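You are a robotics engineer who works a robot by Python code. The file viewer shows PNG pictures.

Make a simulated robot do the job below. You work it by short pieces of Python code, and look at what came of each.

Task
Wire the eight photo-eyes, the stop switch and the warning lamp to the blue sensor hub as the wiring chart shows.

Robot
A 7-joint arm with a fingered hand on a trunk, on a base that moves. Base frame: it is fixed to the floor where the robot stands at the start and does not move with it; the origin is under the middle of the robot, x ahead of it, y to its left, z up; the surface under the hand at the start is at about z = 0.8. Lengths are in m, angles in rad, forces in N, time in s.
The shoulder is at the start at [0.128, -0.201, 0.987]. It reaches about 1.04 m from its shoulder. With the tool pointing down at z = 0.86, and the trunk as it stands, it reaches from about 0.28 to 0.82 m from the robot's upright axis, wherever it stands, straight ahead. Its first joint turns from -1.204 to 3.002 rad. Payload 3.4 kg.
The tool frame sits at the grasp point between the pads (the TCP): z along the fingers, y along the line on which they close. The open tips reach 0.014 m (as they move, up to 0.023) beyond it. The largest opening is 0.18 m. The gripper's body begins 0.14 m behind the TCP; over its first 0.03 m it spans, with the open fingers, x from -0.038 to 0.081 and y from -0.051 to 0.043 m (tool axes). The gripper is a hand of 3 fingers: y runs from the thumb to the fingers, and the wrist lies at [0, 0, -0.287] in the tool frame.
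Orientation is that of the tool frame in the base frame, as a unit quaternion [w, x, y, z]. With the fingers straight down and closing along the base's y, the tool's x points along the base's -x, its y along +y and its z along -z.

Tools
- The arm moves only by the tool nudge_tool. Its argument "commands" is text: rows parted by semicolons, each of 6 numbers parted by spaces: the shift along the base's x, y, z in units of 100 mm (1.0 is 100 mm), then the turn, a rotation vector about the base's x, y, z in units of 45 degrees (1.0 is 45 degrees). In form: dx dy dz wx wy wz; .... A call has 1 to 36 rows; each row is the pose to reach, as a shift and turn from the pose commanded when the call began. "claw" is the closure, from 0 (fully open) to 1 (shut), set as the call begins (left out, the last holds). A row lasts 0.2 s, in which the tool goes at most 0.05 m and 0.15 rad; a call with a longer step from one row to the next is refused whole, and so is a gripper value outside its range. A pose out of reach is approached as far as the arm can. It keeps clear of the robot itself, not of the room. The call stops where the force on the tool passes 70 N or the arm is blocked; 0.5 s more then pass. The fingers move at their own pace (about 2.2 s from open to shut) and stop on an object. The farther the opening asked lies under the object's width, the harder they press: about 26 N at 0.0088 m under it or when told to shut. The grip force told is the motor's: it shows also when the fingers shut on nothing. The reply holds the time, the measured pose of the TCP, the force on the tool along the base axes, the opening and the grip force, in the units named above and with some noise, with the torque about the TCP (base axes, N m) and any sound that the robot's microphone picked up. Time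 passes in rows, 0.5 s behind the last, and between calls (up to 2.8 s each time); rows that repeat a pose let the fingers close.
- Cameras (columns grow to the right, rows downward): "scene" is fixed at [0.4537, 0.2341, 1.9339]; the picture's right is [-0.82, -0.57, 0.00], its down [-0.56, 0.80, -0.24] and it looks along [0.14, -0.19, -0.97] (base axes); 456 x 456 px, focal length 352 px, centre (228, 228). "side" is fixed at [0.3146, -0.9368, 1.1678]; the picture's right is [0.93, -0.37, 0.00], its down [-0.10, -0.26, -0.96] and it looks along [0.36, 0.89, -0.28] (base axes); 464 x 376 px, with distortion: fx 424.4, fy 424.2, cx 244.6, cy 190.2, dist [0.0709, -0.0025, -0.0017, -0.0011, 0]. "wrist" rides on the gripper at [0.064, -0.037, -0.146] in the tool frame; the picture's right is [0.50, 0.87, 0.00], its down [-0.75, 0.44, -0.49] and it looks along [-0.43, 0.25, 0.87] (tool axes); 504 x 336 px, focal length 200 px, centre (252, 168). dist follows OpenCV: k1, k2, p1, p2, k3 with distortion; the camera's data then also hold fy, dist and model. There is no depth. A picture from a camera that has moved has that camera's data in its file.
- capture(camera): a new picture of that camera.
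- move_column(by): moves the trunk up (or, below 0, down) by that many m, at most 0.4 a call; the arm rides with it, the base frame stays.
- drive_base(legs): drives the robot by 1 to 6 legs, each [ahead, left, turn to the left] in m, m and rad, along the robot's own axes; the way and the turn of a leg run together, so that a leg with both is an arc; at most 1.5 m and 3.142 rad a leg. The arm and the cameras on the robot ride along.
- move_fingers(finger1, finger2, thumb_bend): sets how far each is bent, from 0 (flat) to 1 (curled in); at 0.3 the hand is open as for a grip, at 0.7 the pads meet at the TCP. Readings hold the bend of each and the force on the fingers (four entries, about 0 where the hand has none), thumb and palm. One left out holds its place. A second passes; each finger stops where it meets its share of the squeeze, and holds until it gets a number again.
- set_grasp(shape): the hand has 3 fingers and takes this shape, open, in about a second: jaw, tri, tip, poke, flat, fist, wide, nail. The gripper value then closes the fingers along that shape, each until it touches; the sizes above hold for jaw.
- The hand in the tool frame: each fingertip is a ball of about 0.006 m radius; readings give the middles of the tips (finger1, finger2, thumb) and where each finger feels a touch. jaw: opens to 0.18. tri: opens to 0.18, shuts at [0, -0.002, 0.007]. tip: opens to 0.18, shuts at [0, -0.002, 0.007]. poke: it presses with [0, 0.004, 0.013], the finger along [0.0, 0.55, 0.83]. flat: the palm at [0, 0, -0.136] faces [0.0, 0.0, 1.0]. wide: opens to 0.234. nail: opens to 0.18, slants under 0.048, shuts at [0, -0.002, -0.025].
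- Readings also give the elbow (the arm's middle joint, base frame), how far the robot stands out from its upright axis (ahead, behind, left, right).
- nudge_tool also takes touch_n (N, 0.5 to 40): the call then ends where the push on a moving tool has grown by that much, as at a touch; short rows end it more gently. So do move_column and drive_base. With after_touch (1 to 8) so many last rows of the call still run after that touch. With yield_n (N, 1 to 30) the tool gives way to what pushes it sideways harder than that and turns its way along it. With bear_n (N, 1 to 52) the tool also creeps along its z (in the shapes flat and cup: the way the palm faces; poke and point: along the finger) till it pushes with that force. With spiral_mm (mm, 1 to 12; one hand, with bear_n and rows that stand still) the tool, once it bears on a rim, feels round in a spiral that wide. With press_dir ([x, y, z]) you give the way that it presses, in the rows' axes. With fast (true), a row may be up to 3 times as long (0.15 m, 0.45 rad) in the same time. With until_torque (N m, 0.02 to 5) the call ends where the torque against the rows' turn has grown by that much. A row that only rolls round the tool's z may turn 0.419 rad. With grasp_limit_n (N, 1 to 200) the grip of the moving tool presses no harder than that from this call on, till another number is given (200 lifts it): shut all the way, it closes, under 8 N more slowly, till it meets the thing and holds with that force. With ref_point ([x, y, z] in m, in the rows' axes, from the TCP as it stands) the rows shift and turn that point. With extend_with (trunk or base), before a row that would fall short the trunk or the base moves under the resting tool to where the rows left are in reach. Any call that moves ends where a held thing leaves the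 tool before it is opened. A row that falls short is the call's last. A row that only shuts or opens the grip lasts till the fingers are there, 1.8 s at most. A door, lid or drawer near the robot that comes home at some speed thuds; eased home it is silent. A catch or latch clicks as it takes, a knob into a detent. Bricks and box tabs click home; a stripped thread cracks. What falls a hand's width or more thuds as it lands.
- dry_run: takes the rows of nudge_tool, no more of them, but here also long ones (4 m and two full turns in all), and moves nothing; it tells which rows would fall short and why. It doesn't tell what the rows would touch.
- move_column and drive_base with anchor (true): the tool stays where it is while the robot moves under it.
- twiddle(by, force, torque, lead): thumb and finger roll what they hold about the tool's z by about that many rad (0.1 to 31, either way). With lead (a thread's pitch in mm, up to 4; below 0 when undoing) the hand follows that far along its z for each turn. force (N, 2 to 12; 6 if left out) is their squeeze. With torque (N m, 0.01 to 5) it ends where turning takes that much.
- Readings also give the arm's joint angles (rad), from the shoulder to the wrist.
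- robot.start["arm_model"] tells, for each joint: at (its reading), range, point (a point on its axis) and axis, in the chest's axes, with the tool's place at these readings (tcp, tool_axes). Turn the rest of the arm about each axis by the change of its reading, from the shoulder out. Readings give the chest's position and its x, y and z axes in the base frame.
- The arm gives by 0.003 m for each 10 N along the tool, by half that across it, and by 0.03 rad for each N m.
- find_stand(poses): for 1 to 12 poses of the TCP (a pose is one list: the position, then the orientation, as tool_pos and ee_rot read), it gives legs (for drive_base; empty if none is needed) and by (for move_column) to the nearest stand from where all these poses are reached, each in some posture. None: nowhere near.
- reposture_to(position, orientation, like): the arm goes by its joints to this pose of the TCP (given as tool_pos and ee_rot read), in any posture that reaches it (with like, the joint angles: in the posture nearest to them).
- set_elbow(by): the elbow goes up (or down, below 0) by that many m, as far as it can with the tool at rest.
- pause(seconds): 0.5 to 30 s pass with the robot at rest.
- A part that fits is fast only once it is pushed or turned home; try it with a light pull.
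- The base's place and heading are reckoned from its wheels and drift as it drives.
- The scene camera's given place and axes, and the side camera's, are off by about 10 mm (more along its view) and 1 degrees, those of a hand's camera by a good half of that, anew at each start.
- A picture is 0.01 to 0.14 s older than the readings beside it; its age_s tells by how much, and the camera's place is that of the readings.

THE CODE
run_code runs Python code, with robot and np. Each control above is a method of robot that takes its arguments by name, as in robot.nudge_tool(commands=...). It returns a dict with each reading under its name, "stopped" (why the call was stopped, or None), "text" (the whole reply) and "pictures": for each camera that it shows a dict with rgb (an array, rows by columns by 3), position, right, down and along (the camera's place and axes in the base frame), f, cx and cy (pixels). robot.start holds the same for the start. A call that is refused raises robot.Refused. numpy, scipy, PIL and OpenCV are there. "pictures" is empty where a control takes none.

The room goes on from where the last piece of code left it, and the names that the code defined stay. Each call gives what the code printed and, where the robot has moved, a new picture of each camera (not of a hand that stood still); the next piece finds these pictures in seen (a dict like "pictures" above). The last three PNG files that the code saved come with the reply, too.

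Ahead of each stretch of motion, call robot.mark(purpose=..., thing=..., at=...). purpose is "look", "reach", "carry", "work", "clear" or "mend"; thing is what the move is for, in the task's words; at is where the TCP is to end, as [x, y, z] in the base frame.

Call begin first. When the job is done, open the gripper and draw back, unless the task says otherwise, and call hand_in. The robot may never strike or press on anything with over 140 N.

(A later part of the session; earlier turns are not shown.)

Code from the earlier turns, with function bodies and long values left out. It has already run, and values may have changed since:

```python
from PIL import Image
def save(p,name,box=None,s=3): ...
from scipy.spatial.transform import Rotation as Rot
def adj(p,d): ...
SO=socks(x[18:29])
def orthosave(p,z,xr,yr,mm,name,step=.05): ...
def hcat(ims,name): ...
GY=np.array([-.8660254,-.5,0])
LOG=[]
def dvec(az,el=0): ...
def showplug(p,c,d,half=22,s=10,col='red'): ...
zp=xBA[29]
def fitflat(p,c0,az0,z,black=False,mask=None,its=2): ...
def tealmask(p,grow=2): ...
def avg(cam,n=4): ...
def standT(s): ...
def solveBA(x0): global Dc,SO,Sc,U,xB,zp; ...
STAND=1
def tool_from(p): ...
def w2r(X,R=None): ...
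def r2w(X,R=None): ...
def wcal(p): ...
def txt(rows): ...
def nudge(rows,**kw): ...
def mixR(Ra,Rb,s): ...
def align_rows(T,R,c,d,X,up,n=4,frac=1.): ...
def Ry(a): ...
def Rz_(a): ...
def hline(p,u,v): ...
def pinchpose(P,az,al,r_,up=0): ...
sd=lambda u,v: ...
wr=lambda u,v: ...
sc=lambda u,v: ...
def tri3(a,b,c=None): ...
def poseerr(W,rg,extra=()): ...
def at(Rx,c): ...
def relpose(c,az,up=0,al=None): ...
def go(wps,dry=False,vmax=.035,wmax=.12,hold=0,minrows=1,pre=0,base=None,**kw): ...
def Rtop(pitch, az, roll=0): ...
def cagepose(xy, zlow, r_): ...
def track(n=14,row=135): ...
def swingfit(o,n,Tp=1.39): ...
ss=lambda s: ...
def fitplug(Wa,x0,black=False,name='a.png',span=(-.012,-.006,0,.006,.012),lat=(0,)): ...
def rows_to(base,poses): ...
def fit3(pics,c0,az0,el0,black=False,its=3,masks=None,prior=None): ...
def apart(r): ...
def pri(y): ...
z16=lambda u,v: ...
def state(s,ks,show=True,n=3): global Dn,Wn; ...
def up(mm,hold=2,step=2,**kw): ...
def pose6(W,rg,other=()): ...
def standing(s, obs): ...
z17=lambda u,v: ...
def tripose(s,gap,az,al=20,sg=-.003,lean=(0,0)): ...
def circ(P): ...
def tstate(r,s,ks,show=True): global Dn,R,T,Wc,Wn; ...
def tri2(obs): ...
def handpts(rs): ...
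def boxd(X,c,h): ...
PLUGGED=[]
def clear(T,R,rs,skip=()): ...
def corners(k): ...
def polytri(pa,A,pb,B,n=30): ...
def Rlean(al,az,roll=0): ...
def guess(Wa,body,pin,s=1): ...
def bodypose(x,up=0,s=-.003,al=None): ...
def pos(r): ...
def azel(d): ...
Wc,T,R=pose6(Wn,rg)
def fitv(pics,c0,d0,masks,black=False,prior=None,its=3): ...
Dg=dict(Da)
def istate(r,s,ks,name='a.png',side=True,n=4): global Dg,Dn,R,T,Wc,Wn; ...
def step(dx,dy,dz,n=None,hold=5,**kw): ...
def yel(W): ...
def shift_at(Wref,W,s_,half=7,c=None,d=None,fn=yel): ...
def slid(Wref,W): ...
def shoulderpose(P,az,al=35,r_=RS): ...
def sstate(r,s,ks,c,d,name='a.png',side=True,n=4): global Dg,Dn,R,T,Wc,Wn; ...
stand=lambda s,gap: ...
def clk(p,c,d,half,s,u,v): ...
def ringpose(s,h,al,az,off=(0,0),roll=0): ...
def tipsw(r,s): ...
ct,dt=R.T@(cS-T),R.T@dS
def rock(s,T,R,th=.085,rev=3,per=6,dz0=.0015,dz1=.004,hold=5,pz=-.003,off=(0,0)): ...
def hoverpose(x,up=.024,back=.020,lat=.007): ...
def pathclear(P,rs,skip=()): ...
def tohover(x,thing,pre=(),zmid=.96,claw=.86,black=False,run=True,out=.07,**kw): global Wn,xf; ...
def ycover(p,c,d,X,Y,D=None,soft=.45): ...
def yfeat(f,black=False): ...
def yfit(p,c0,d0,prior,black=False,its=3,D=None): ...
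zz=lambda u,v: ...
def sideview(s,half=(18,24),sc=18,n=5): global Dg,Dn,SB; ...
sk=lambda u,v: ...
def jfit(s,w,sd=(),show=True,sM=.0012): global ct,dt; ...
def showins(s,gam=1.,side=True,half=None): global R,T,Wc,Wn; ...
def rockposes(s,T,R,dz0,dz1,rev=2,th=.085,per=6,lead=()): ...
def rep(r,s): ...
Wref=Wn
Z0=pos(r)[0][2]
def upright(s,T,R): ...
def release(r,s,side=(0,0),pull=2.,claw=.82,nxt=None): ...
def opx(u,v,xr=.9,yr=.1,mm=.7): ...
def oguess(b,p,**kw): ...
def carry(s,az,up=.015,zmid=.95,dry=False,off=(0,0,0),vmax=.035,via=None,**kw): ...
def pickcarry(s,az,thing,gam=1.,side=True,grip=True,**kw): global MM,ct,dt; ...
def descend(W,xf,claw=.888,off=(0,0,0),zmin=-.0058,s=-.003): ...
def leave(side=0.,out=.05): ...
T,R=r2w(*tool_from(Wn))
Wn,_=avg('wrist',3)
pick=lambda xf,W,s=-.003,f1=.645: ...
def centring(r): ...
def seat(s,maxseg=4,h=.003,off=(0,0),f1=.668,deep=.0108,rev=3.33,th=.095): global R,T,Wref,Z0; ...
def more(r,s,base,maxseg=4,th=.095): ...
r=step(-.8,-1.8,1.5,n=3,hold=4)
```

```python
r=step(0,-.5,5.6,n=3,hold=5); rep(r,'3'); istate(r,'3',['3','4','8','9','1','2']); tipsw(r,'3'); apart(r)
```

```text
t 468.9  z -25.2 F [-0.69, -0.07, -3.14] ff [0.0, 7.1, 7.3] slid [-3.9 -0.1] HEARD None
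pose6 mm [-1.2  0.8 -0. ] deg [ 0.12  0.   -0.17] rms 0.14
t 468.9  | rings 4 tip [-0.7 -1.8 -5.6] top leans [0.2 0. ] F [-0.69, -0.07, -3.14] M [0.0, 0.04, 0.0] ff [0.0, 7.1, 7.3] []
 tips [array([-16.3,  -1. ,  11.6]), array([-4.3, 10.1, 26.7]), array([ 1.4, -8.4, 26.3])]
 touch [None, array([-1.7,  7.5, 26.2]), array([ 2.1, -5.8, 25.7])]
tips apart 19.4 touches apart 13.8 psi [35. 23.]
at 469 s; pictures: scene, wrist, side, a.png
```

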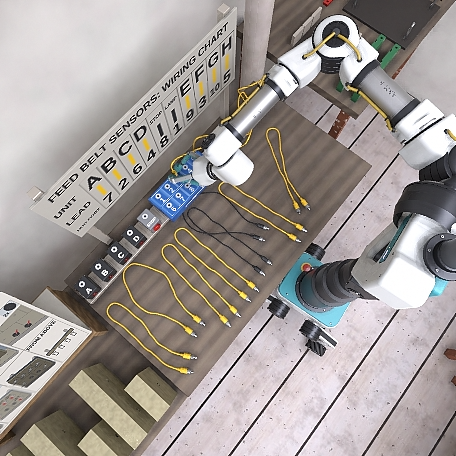

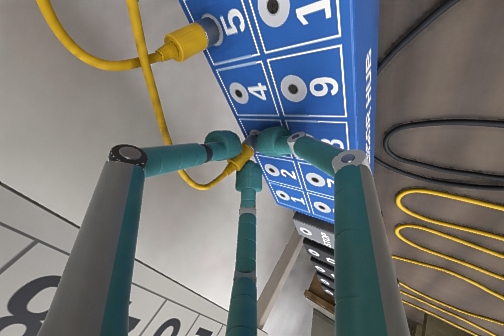

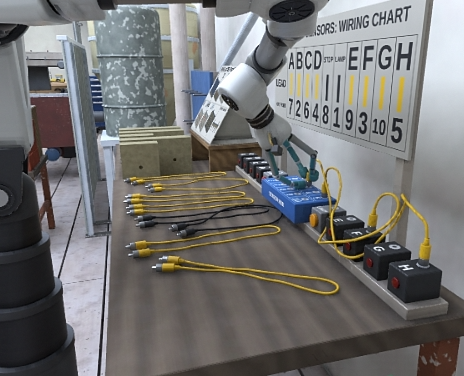

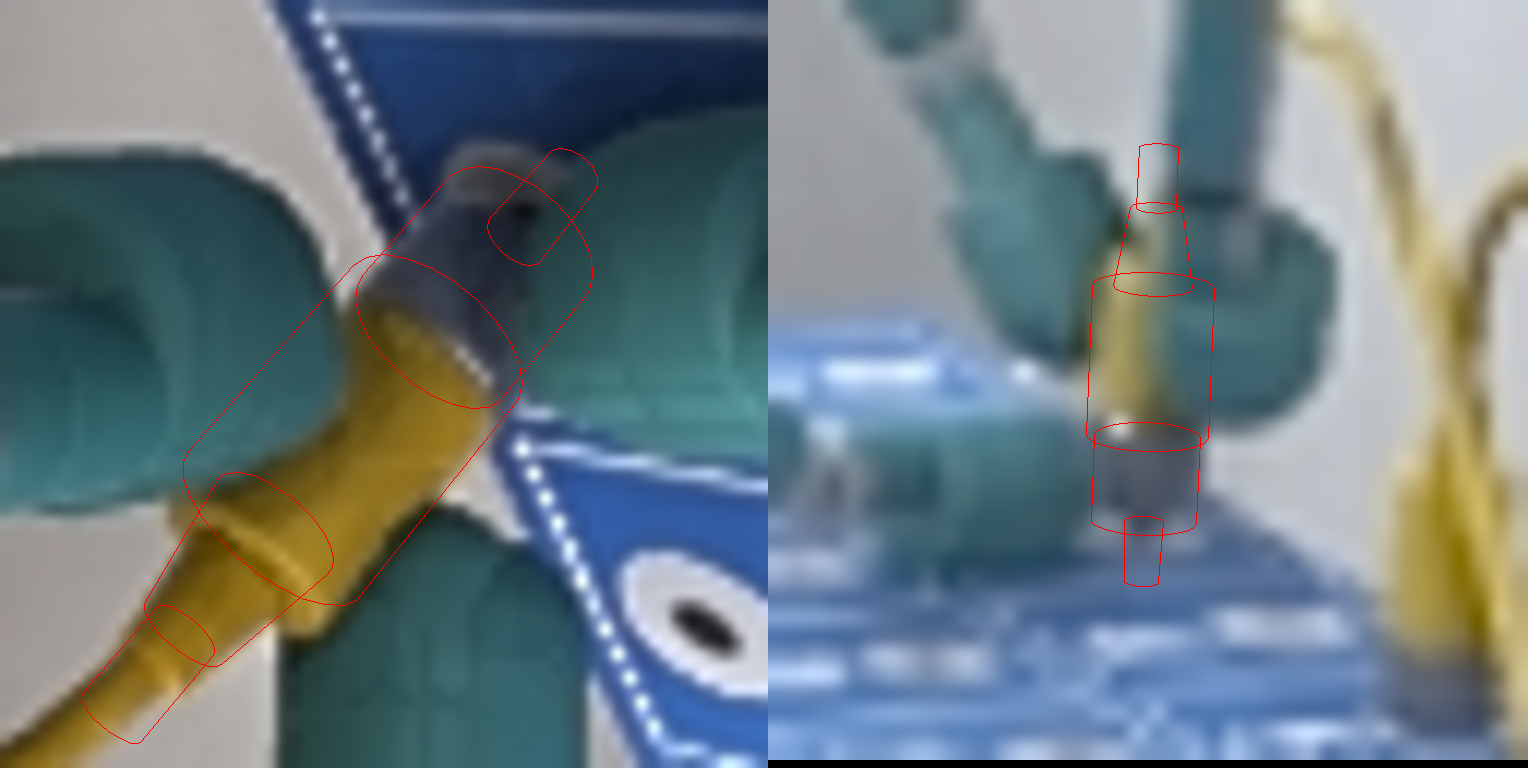

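```python
def regrip(s,gap,az,off=(.001,0),al=35,lim=20):
    global ct,dt,Wref,Z0
    Ts,Rs=shoulderpose(SO[s]+np.r_[off,gap+.0215+.0045],az,al=al,r_=.0145); print('move',np.round((Ts-T)*1e3,1),clear(Ts,Rs,[.02]*3,skip=[s])[:2])
    robot.mark(purpose='mend',thing='new grip on the plug in '+s,at=list(map(float,w2r(Ts))))
    r=nudge(rows_to((T,R),[(T,R)]+[(T+(Ts-T)*u,mixR(R,Rs,u)) for u in(.35,.8,1)]),claw=.86,grasp_limit_n=lim)
    r=robot.move_fingers(finger1=.66,finger2=.76,thumb_bend=.76); LOG.append(r); apart(r); print(r['fingertips'])
    ks=[k for k in sorted(SO,key=lambda k:np.linalg.norm(SO[k]-SO[s]))[:8] if k not in PLUGGED and k!=s]
    sstate(r,s,ks,*stand(s,gap)); tipsw(r,s)
    c,d=stand(s,gap); ct,dt=R.T@(c-T),R.T@d; Wref=Wn; Z0=pos(r)[0][2]; return r
r=regrip('3',.005,.15,off=(.001,.0005))
```

```text
move [-0.6 -0.7  5.2] [('hub', (9, 0)), ('chart', (36, 58))]
tips apart 20.3 touches apart 13.4 psi [41. 34.]
[[0.0129, 0.0087, 0.0063], [-0.0082, 0.0093, 0.0052], [0.0009, -0.0088, 0.0059]]
pose6 mm [-1.6  0.4 -0.5] deg [ 0.17 -0.09 -0.17] rms 0.18
t 471.5  | rings 5 T [-9.8 -0.7 34. ] mid [-4.5  2.2 31.2] f2-th [-4.4 19.8 -0.1] F [0.18, 0.28, 0.89] M [0.02, -0.02, -0.01] ff [0.0, 10.1, 9.2] []
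 tips [array([-18.9,  -1. ,  19.9]), array([-6.7, 12.1, 31.1]), array([-2.3, -7.7, 31.2])]
 touch [None, array([-2.2,  8.7, 27.8]), array([-0.5, -4.1, 31.7])]
at 472 s; pictures: scene, wrist, side, a.png
```

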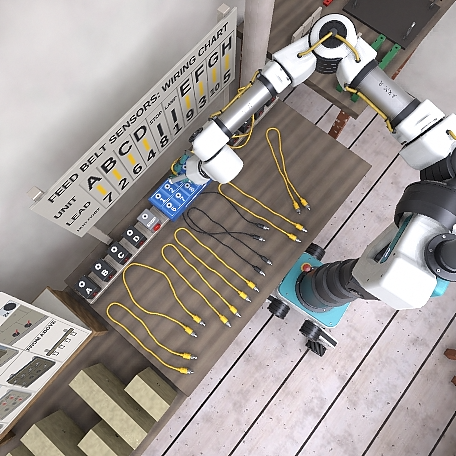

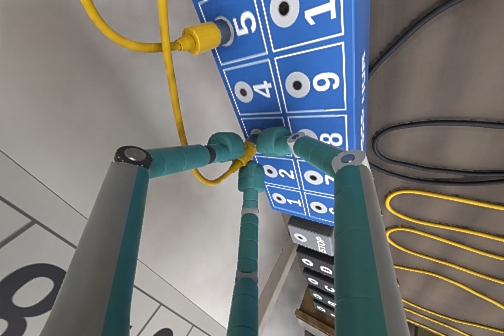

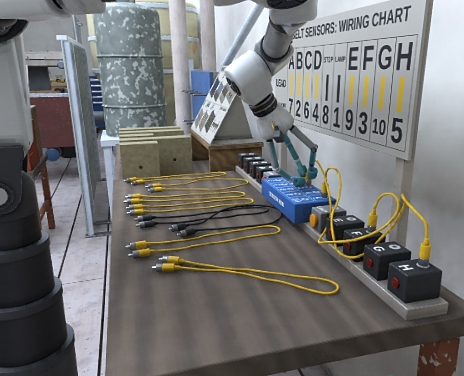

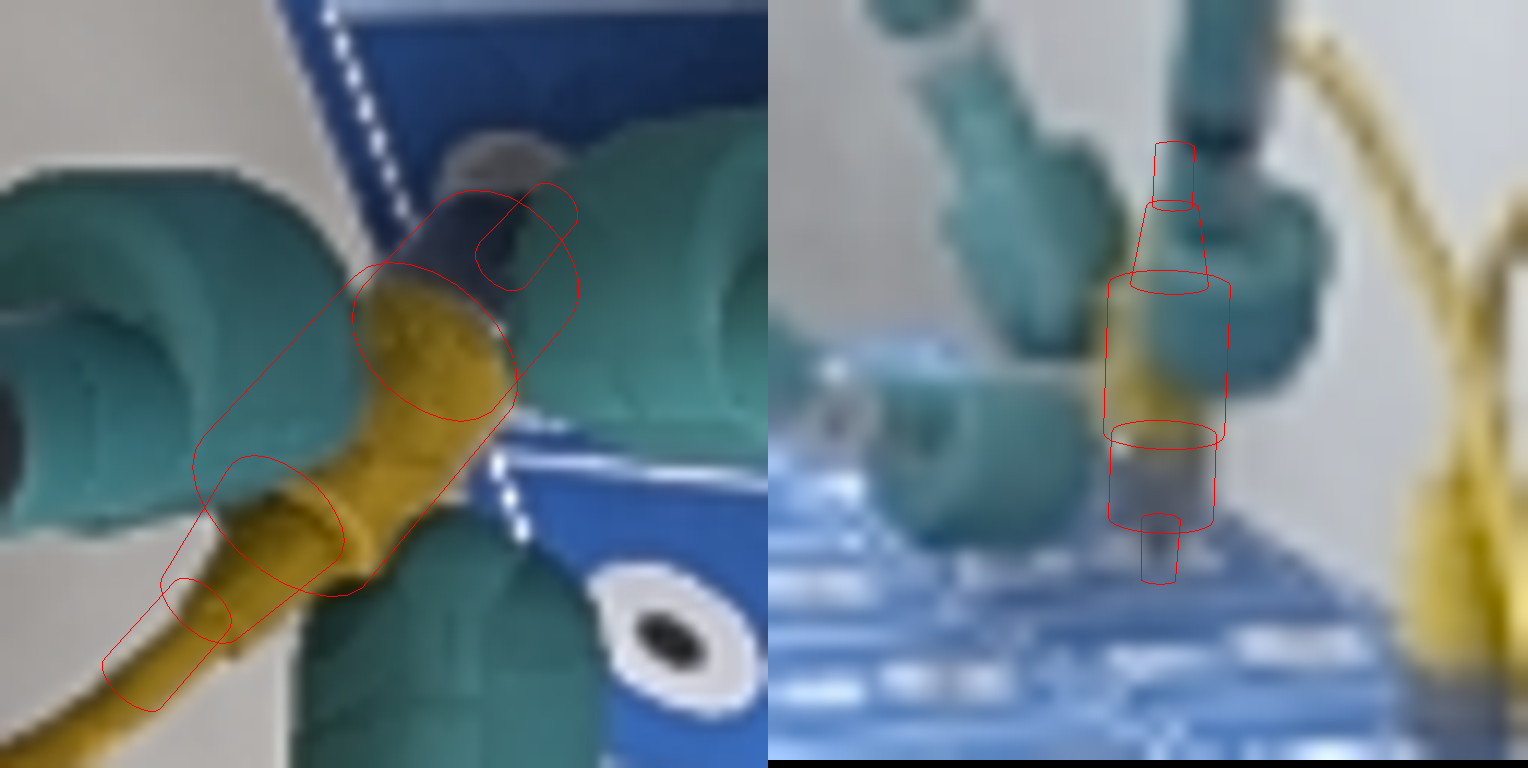

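```python
r=nudge(np.array([[0,0,0,0,0,0],[.002,0,-.0007,0,0,0]]),claw=.875,grasp_limit_n=18)
K3=['4','8','9','1','2','7']
sstate(r,'3',K3,*stand('3',.005),name='b.png'); tipsw(r,'3')
```

```text
pose6 mm [-2.5  0.2  0.3] deg [ 0.23 -0.08 -0.14] rms 0.15
t 472.9  | rings 5 T [-7.9 -1.3 33.6] mid [-1.4  1.4 32. ] f2-th [-6.7 24.9 -0. ] F [-0.8, -0.9, 1.0] M [0.02, -0.02, 0.02] ff [0.0, 0.4, 0.5] []
 tips [array([-18.2,  -2.9,  17.7]), array([-4.8, 13.9, 32. ]), array([  2., -11.,  32.])]
 touch [None, array([-1. ,  8.4, 31. ]), array([ 2.7, -4.9, 32. ])]
at 473 s; pictures: scene, wrist, side, b.png
```

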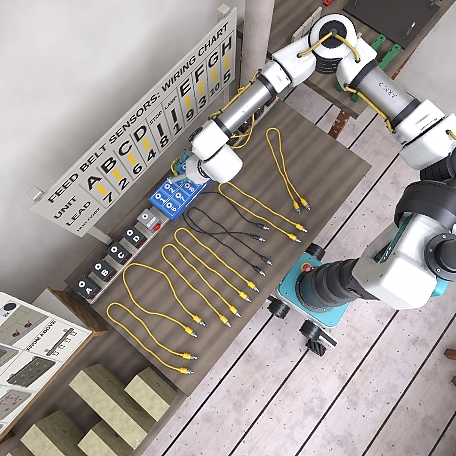

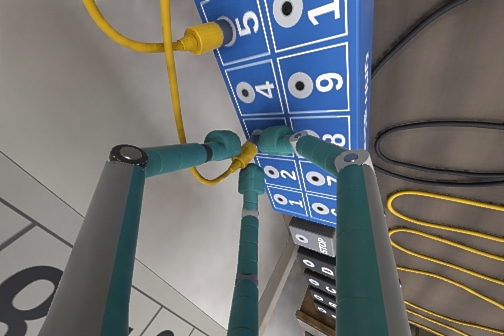

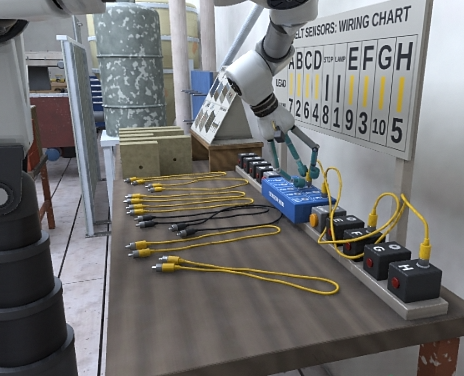

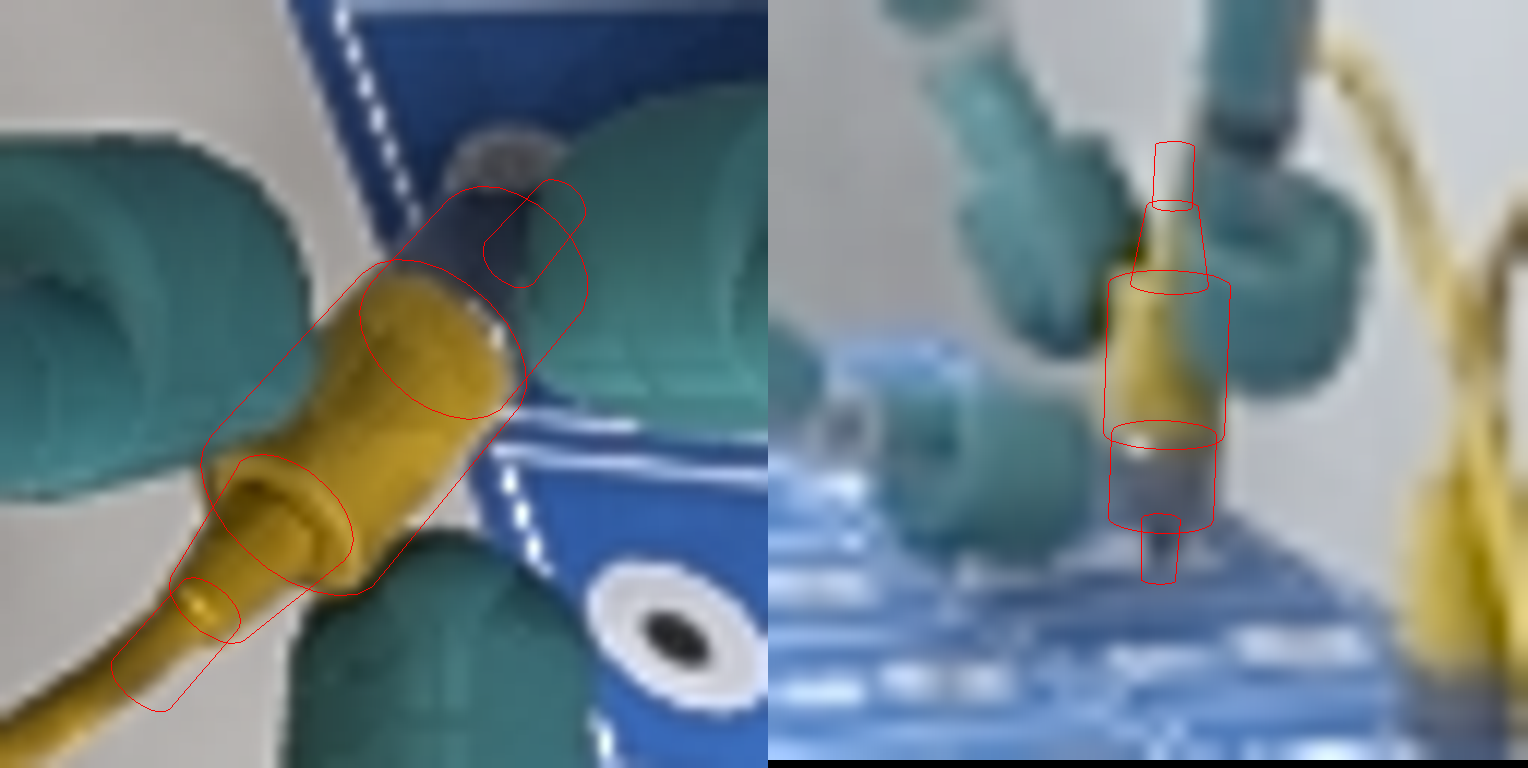

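```python
r=nudge(np.array([[0,0,0,0,0,0],[.0025,0,0,0,0,0],[.0045,-.0003,-.0005,0,0,0]]),claw=.85)
print(r['fingertips'],r['finger forces'])
r=robot.move_fingers(finger1=.66,finger2=.76,thumb_bend=.76); LOG.append(r); apart(r); print(r['fingertips'])
sstate(r,'3',K3,*stand('3',.005)); tipsw(r,'3')
```

```text
[[0.0165, 0.01, 0.0071], [-0.0169, 0.0104, 0.0065], [0.0, -0.0206, 0.007]] [0.1, 0.1, 0.0, 0.0, 0.1, 0.0]
tips apart 18.9 touches apart 12.7 psi [-36. -25.]
[[0.0151, 0.009, 0.0075], [-0.009, 0.0078, 0.0062], [0.0003, -0.0086, 0.0057]]
pose6 mm [-2.  -1.1 -0. ] deg [ 0.14 -0.05 -0.12] rms 0.11
t 475.1  | rings 5 T [-3.7 -0.7 32.6] mid [ 2.6  2.1 30. ] f2-th [-2.6 18.7 -0.5] F [-0.21, -0.18, 0.37] M [-0.01, 0.07, -0.02] ff [4.9, 8.1, 9.4] []
 tips [array([-13.7,  -2. ,  16.4]), array([ 1.3, 11.4, 29.8]), array([ 3.9, -7.3, 30.3])]
 touch [array([-8.6, -0.7, 17. ]), array([-0.8,  7.4, 29.6]), array([ 2.2, -4.7, 31.9])]
at 475 s; pictures: scene, wrist, side, a.png
```

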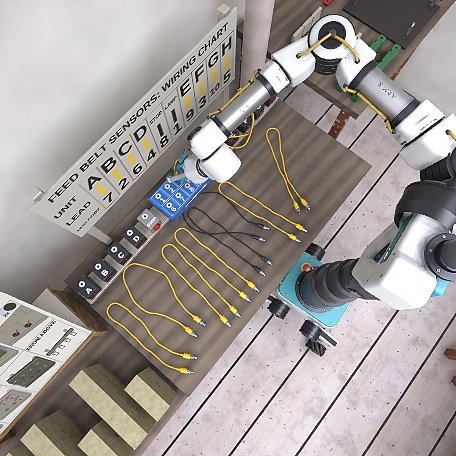

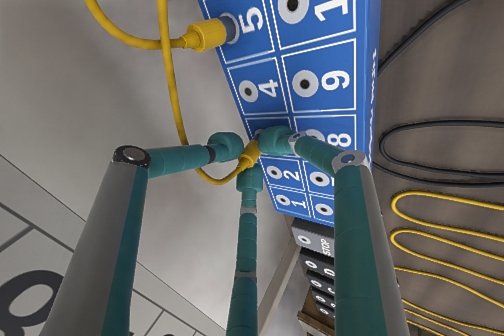

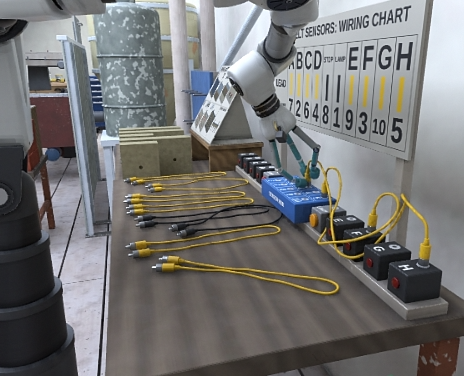

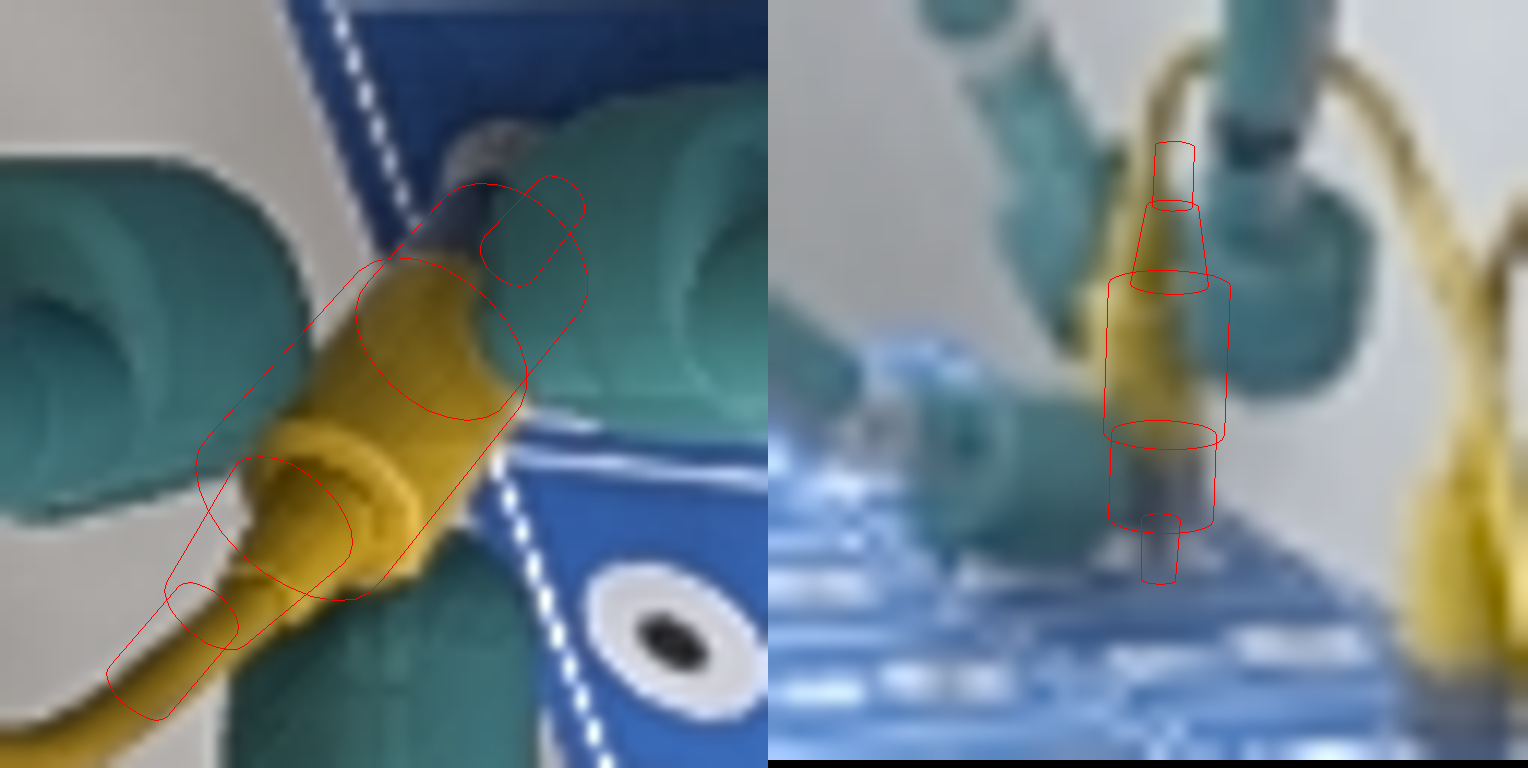

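```python
c0,d0=stand('3',.005)
cS,dS=standing('3',[(Wc,-.02,clk(Wc,c0,d0,32,12,262,598),.4),(Wc,-.0106,clk(Wc,c0,d0,32,12,335,502),.4),(Dg,-.01,clk(Dg,c0,d0,20,19,1143-768,290),.5),(Dg,-.0204,clk(Dg,c0,d0,20,19,1146-768,205),.5)])
ct,dt=R.T@(cS-T),R.T@dS; Wref=Wn; Z0=pos(r)[0][2]
robot.mark(purpose='work',thing='plug into hub port 3',at=list(map(float,w2r(T+[.003,0,-.005]))))
T1,R1=upright('3',T,R)
P=[((T+T1)/2-[0,0,.001],mixR(R,R1,.5)),(T1-[0,0,.003],R1)]+rockposes('3',T1,R1,.0045,.0078,rev=2.33,th=.095); P+=[P[-1]]*2
r=nudge(rows_to((T,R),P)); rep(r,'3'); apart(r); r=more(r,'3',P[-1],2)
if 'snap' in str(r.get('heard')): r=release(r,'3')
else: istate(r,'3',K3)
```

```text
gap mm 4.6 top leans [-5.9 -1.1] res [ 0.6 -0.7 -1.1  1.1  0.2  0.4 -0.5  1.2  1.   0.2]
t 478.8  z -7.0 F [-1.42, -1.7, 6.88] ff [8.1, 7.2, 10.3] slid [-1.4  0.4] HEARD None
tips apart 17.3 touches apart 11.6 psi [-31. -41.]
HOLD
pose6 mm [-2.2 -0.2 -0. ] deg [ 0.15 -0.04 -0.12] rms 0.12
t 478.8  | rings 5 tip [ 0.1  0.1 -7.8] top leans [-0.1 -0.2] F [-1.42, -1.7, 6.88] M [-0.01, 0.09, -0.02] ff [8.1, 7.2, 10.3] []
at 479 s; pictures: scene, wrist, side, a.png
```

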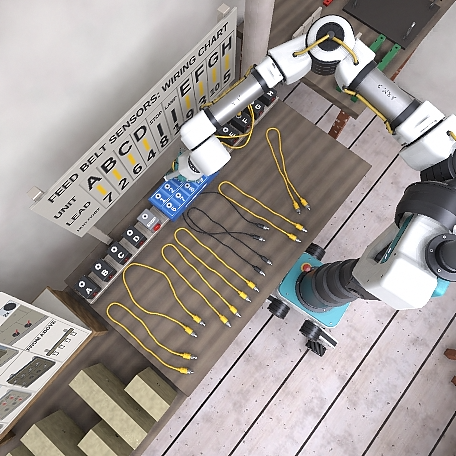

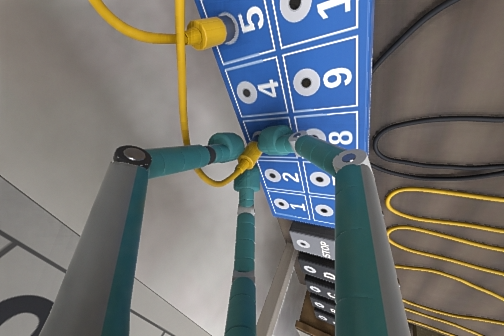

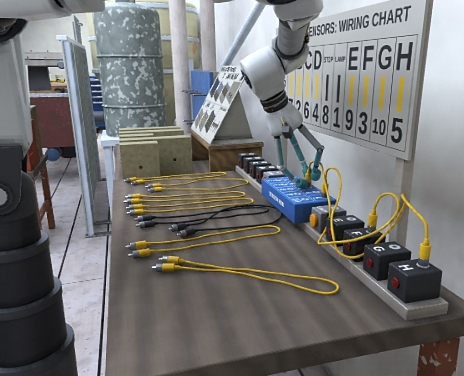

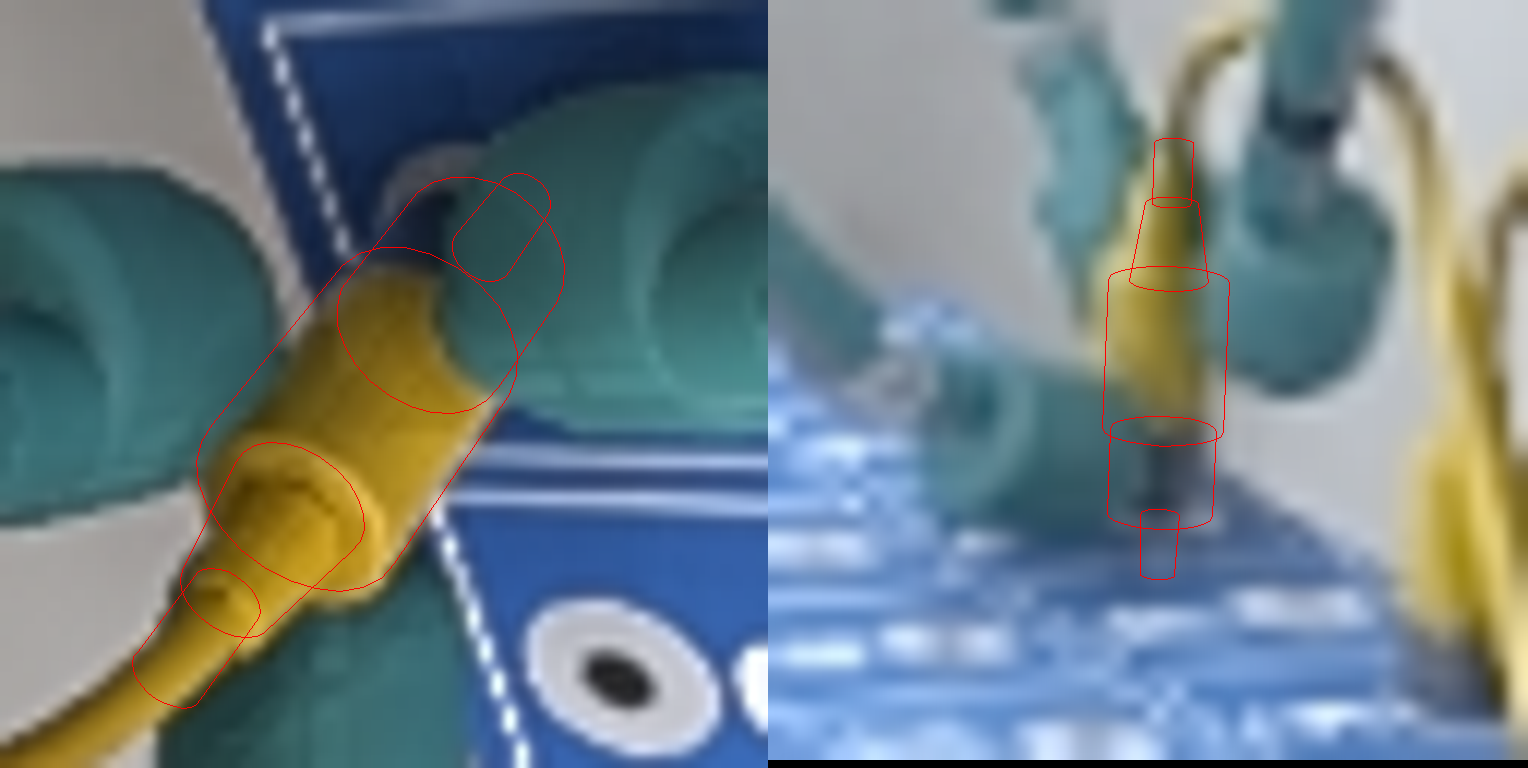

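```python
import inspect
robot.mark(purpose='work',thing='plug into hub port 3',at=list(map(float,w2r(T-[0,0,.003]))))
b=(T+[-.0008,-.0012,0],R)
P=rockposes('3',*b,.0003,.0024,rev=1.67,th=.095); P+=[P[-1]]*2; r=nudge(rows_to((T,R),P)); rep(r,'3'); base=P[-1]; print(r['text'])
```

```text
t 481.5  z -7.8 F [-2.11, -0.02, 7.02] ff [6.6, 7.0, 9.6] slid [-2.3  0.3] HEARD snap
t: 481.5
tool_pos: [0.8344, -0.0353, 0.8931]
ee_rot: [0.246, -0.321, 0.913, -0.052]
force: [-2.9, 0.0, 6.2]
mean force: [-2.11, -0.02, 7.02]
ft_torque: [0.0, 0.03, -0.01]
finger_gap: 0.0074
grip_force: 11.3
shape: fingers
bend: [0.65, 0.68, 0.67]
finger forces: [6.6, 7.0, 0.0, 0.1, 9.6, 0.1]
fingertips: [[0.015, 0.0079, 0.0063], [-0.0095, 0.0046, 0.0054], [0.0003, -0.0086, 0.0057]]
touch: [[0.0107, 0.007, 0.0086], [-0.0059, 0.0026, 0.0039], [0.0003, -0.0051, 0.0037]]
joint angles: [1.777, 0.262, -2.025, 1.497, -1.887, 0.974, 2.306]
elbow: [0.591, -0.3569, 1.305]
joints allow a turn about the tool's z of: [0.698, -5.236]
trunk travel left (down, up): [-0.36, 0.182]
robot x, y, heading: [0.1807, -0.08, -0.003]
stands out: [0.669, 0.285, 0.268, 0.356]
chest position: [0.1954, -0.0846, 1.2519]
chest axes: [[0.9994, 0.0015, -0.0338], [-0.0014, 1.0, 0.0026], [0.0338, -0.0025, 0.9994]]
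heard: snap
at 482 s; pictures: scene, wrist, side
```

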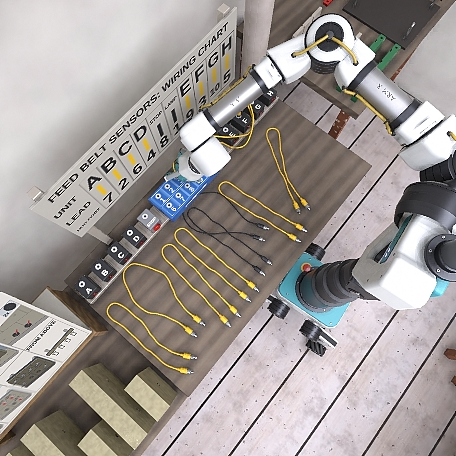

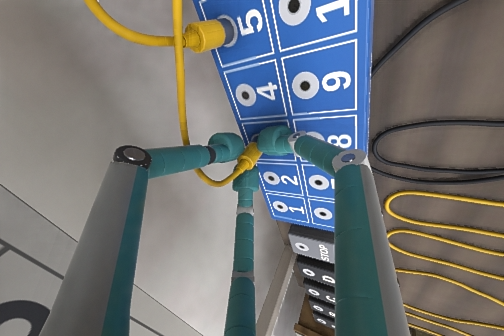

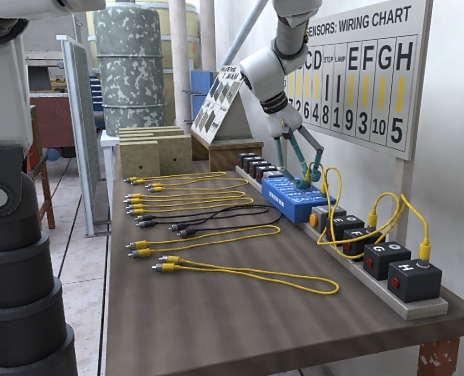

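```python
r=release(r,'3'); print(PLUGGED)
```

```text
pull: F [-0.93, 1.32, 0.05] rose 1.7 HEARD None
['5', 'H', 'F', '3']
at 482 s; pictures: scene, wrist, side
```

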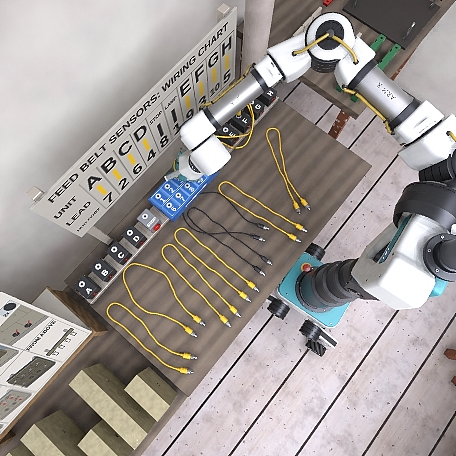

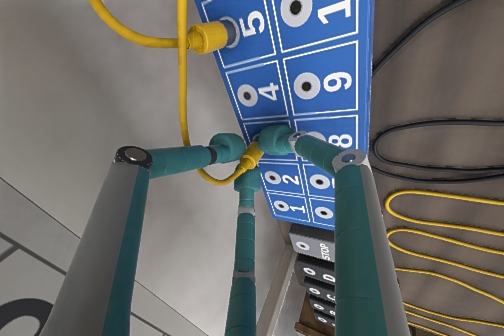

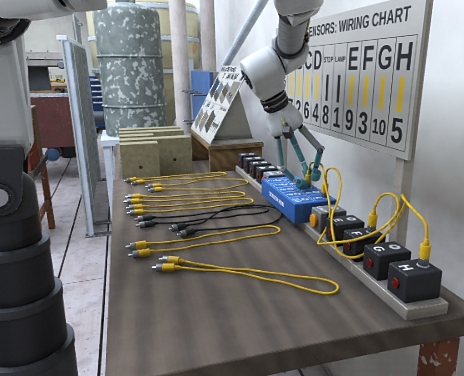

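```python
r=step(0,0,2.3,n=1,hold=2); print(r['mean force'],r['finger forces'],r.get('heard')); rep(r,'3')
S,_=avg('scene',8); Sa=adj(S,U['S']); Sa['rgb']=(255*(S['rgb']/255.)**.7).astype(np.uint8)
orthosave(Sa,zp,(.38,.80),(-.30,.15),.5,'a.png')
for x in [(0.520,-0.066,0.13),(0.509,-0.026,0.15),(0.445,0.019,-0.1),(0.446,0.061,-0.12)]:
    try: print(fitflat(adj(S,U['S']),x[:2],x[2],zp,black=True,its=3))
    except Exception as e: print(e)
```

```text
[0.36, -2.04, -1.81] [9.5, 6.5, 0.1, 0.1, 0.0, 0.0] None
t 484.1 stopped in row 3: the held thing left the too z -0.9 F [0.36, -2.04, -1.81] ff [9.5, 6.5, 0.0] slid [2.3 8.1] HEARD None
(array([ 0.52  , -0.066 ,  0.2472]), np.float64(1.5027960042612891))
(array([ 0.5089, -0.026 ,  0.2303]), np.float64(1.4855014074993367))
(array([ 0.4441,  0.0192, -0.0587]), np.float64(1.5173206015221727))
(array([ 0.4457,  0.0606, -0.0549]), np.float64(1.6498711464283813))
at 484 s; pictures: scene, wrist, side, a.png
```

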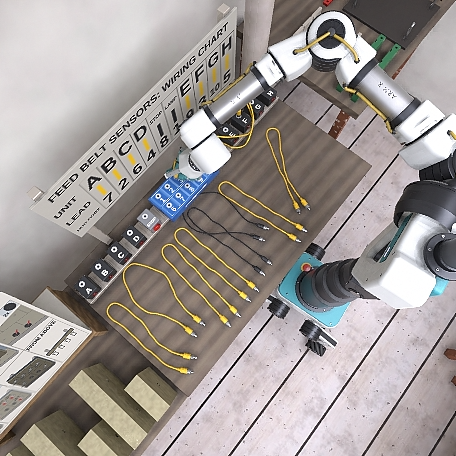

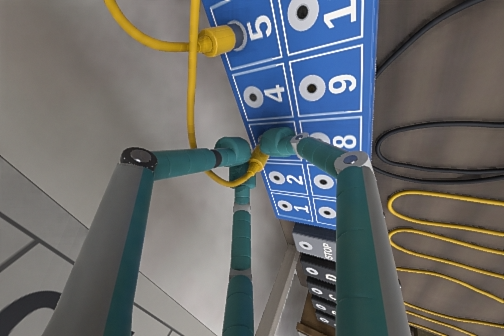

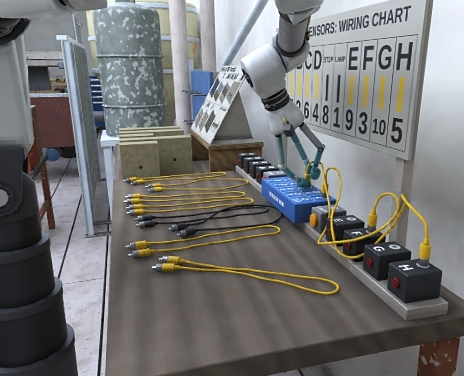

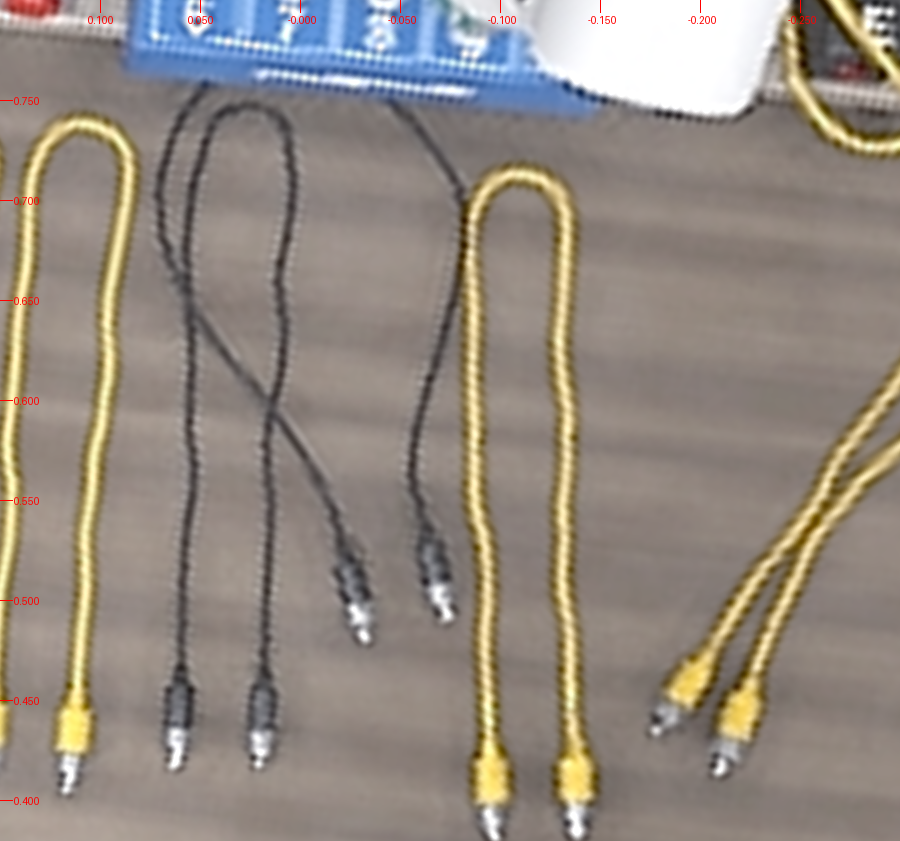

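```python
x=(0.520,-0.066,0.22)
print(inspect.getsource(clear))
r=tohover(x,'black lead, plug for the warning lamp',pre=leave(),out=.08,zmid=.95,vmax=.04,wmax=.135,black=True)
```

```text
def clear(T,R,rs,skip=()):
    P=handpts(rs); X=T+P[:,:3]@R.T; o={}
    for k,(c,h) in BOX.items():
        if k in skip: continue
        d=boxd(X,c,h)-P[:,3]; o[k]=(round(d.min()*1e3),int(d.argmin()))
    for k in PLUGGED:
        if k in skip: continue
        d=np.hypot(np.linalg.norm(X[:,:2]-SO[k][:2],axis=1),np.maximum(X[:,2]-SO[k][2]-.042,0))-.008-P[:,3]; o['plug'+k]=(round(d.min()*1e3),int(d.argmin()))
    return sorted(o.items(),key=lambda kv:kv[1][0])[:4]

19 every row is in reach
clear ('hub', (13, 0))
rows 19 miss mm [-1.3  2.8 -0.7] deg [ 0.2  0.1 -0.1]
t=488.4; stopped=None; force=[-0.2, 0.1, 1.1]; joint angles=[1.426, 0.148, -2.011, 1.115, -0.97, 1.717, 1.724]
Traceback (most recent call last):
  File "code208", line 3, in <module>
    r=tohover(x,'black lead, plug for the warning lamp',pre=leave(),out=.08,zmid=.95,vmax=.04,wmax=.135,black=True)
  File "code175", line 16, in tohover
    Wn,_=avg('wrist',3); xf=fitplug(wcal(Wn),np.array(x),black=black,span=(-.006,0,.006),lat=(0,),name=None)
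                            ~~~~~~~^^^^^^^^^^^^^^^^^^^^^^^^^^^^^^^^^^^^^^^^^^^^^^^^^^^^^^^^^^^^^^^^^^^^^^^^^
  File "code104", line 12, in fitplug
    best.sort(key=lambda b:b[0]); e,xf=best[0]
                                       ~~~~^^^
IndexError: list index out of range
at 488 s; pictures: scene, wrist, side
```

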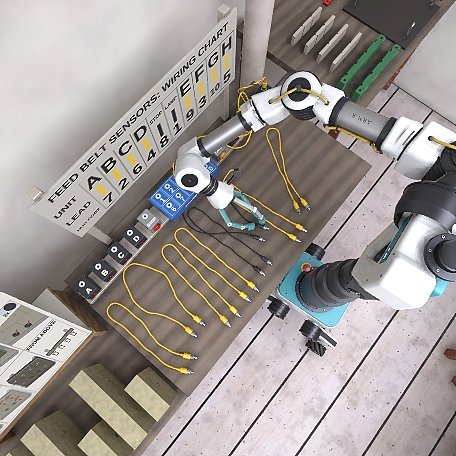

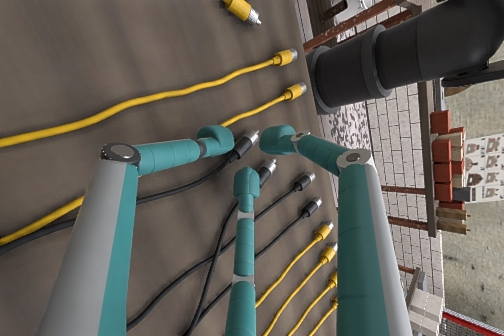

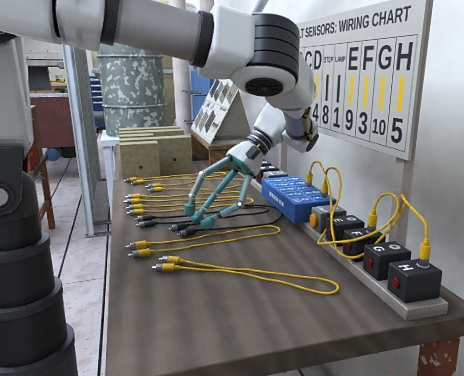

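```python
Wn,_=avg('wrist',5); Wa=wcal(Wn); mk=tealmask(Wa)
o=[]
for ds in(-.004,0,.004):
    y0=np.array(x); y0[:2]+=dvec(x[2])[:2]*ds
    o.append(fitflat(Wa,y0,y0[2],zp,black=True,mask=mk,its=3)); print(o[-1])
xf=min(o,key=lambda a:a[1])[0]
q=dict(Wa); q['rgb']=(255*(Wa['rgb']/255.)**.6).astype(np.uint8)
hcat([showplug(q,np.r_[xf[:2],zp],dvec(xf[2]),30,12),Image.fromarray(q['rgb']).crop((210,118,270,178)).resize((720,720),Image.BICUBIC)],'a.png')
sideview('3',half=(30,30),sc=12).save('b.png')
```

```text
(array([ 0.5209, -0.067 ,  0.1603]), np.float64(2.0265526723699874))
(array([ 0.5201, -0.0671,  0.1728]), np.float64(1.9779493921710285))
(array([ 0.5201, -0.0671,  0.173 ]), np.float64(1.9773494439690786))
at 488 s; pictures: a.png, b.png
```

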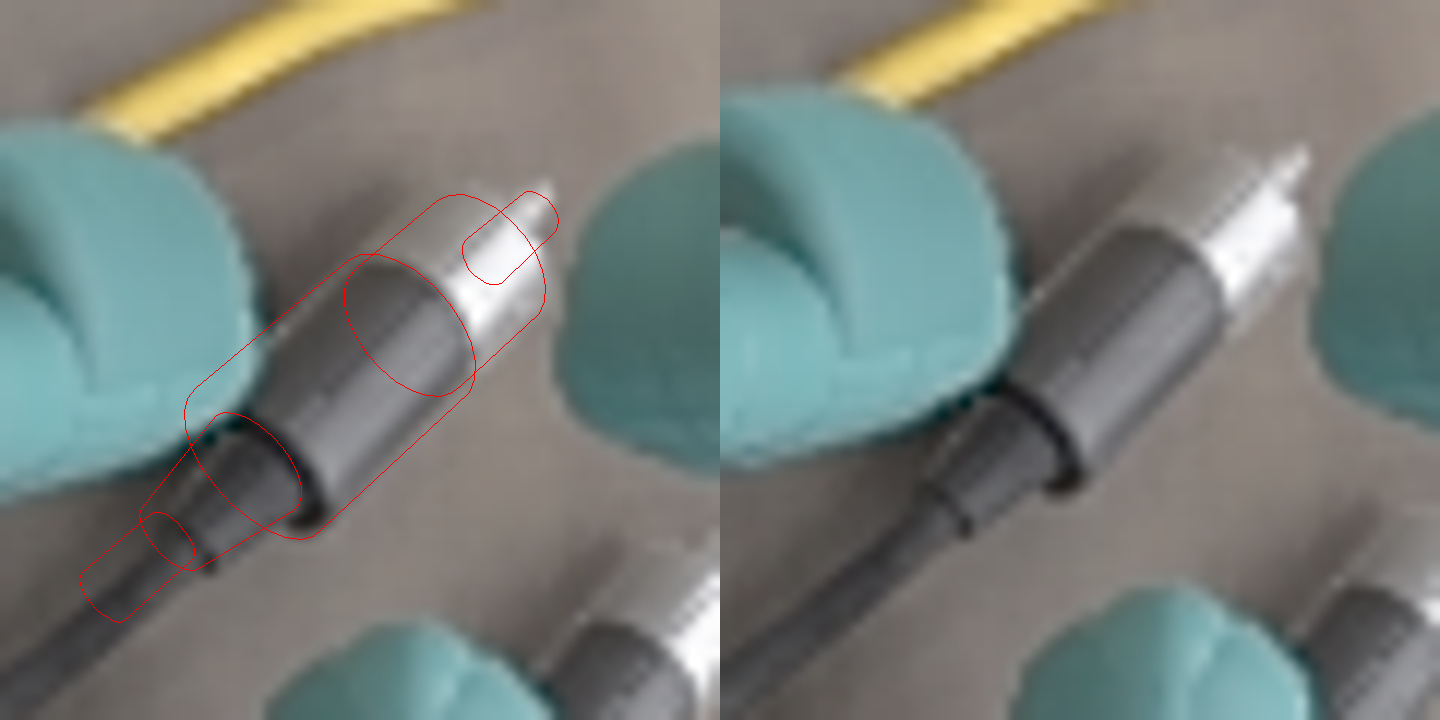

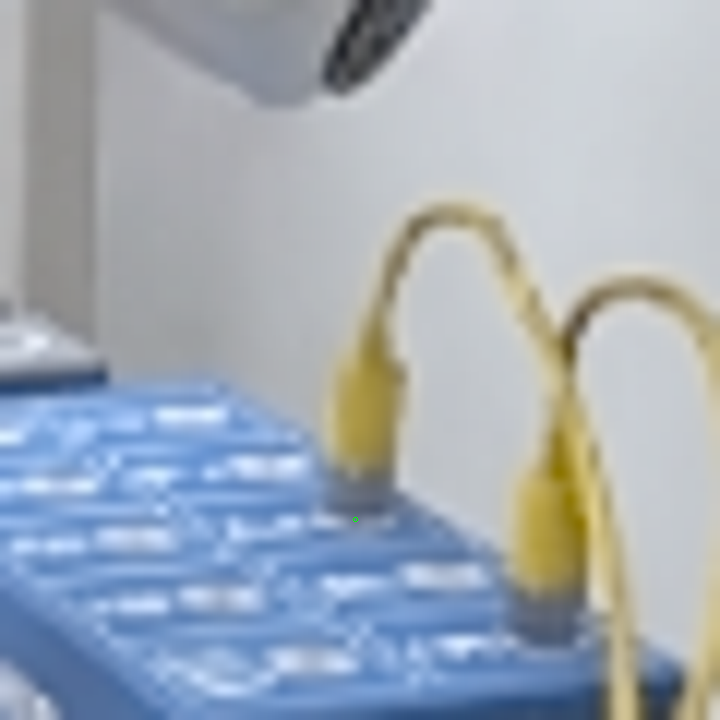

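```python
Dn,_=avg('side',10); Dg=adj(Dn,U['D']); Dg['rgb']=(255*(Dn['rgb']/255.)**.8).astype(np.uint8)
hcat([showplug(Dg,*stand(s,0),16,14) for s in('3','5','F','H')],'a.png')
```

```text
at 488 s; pictures: a.png
```

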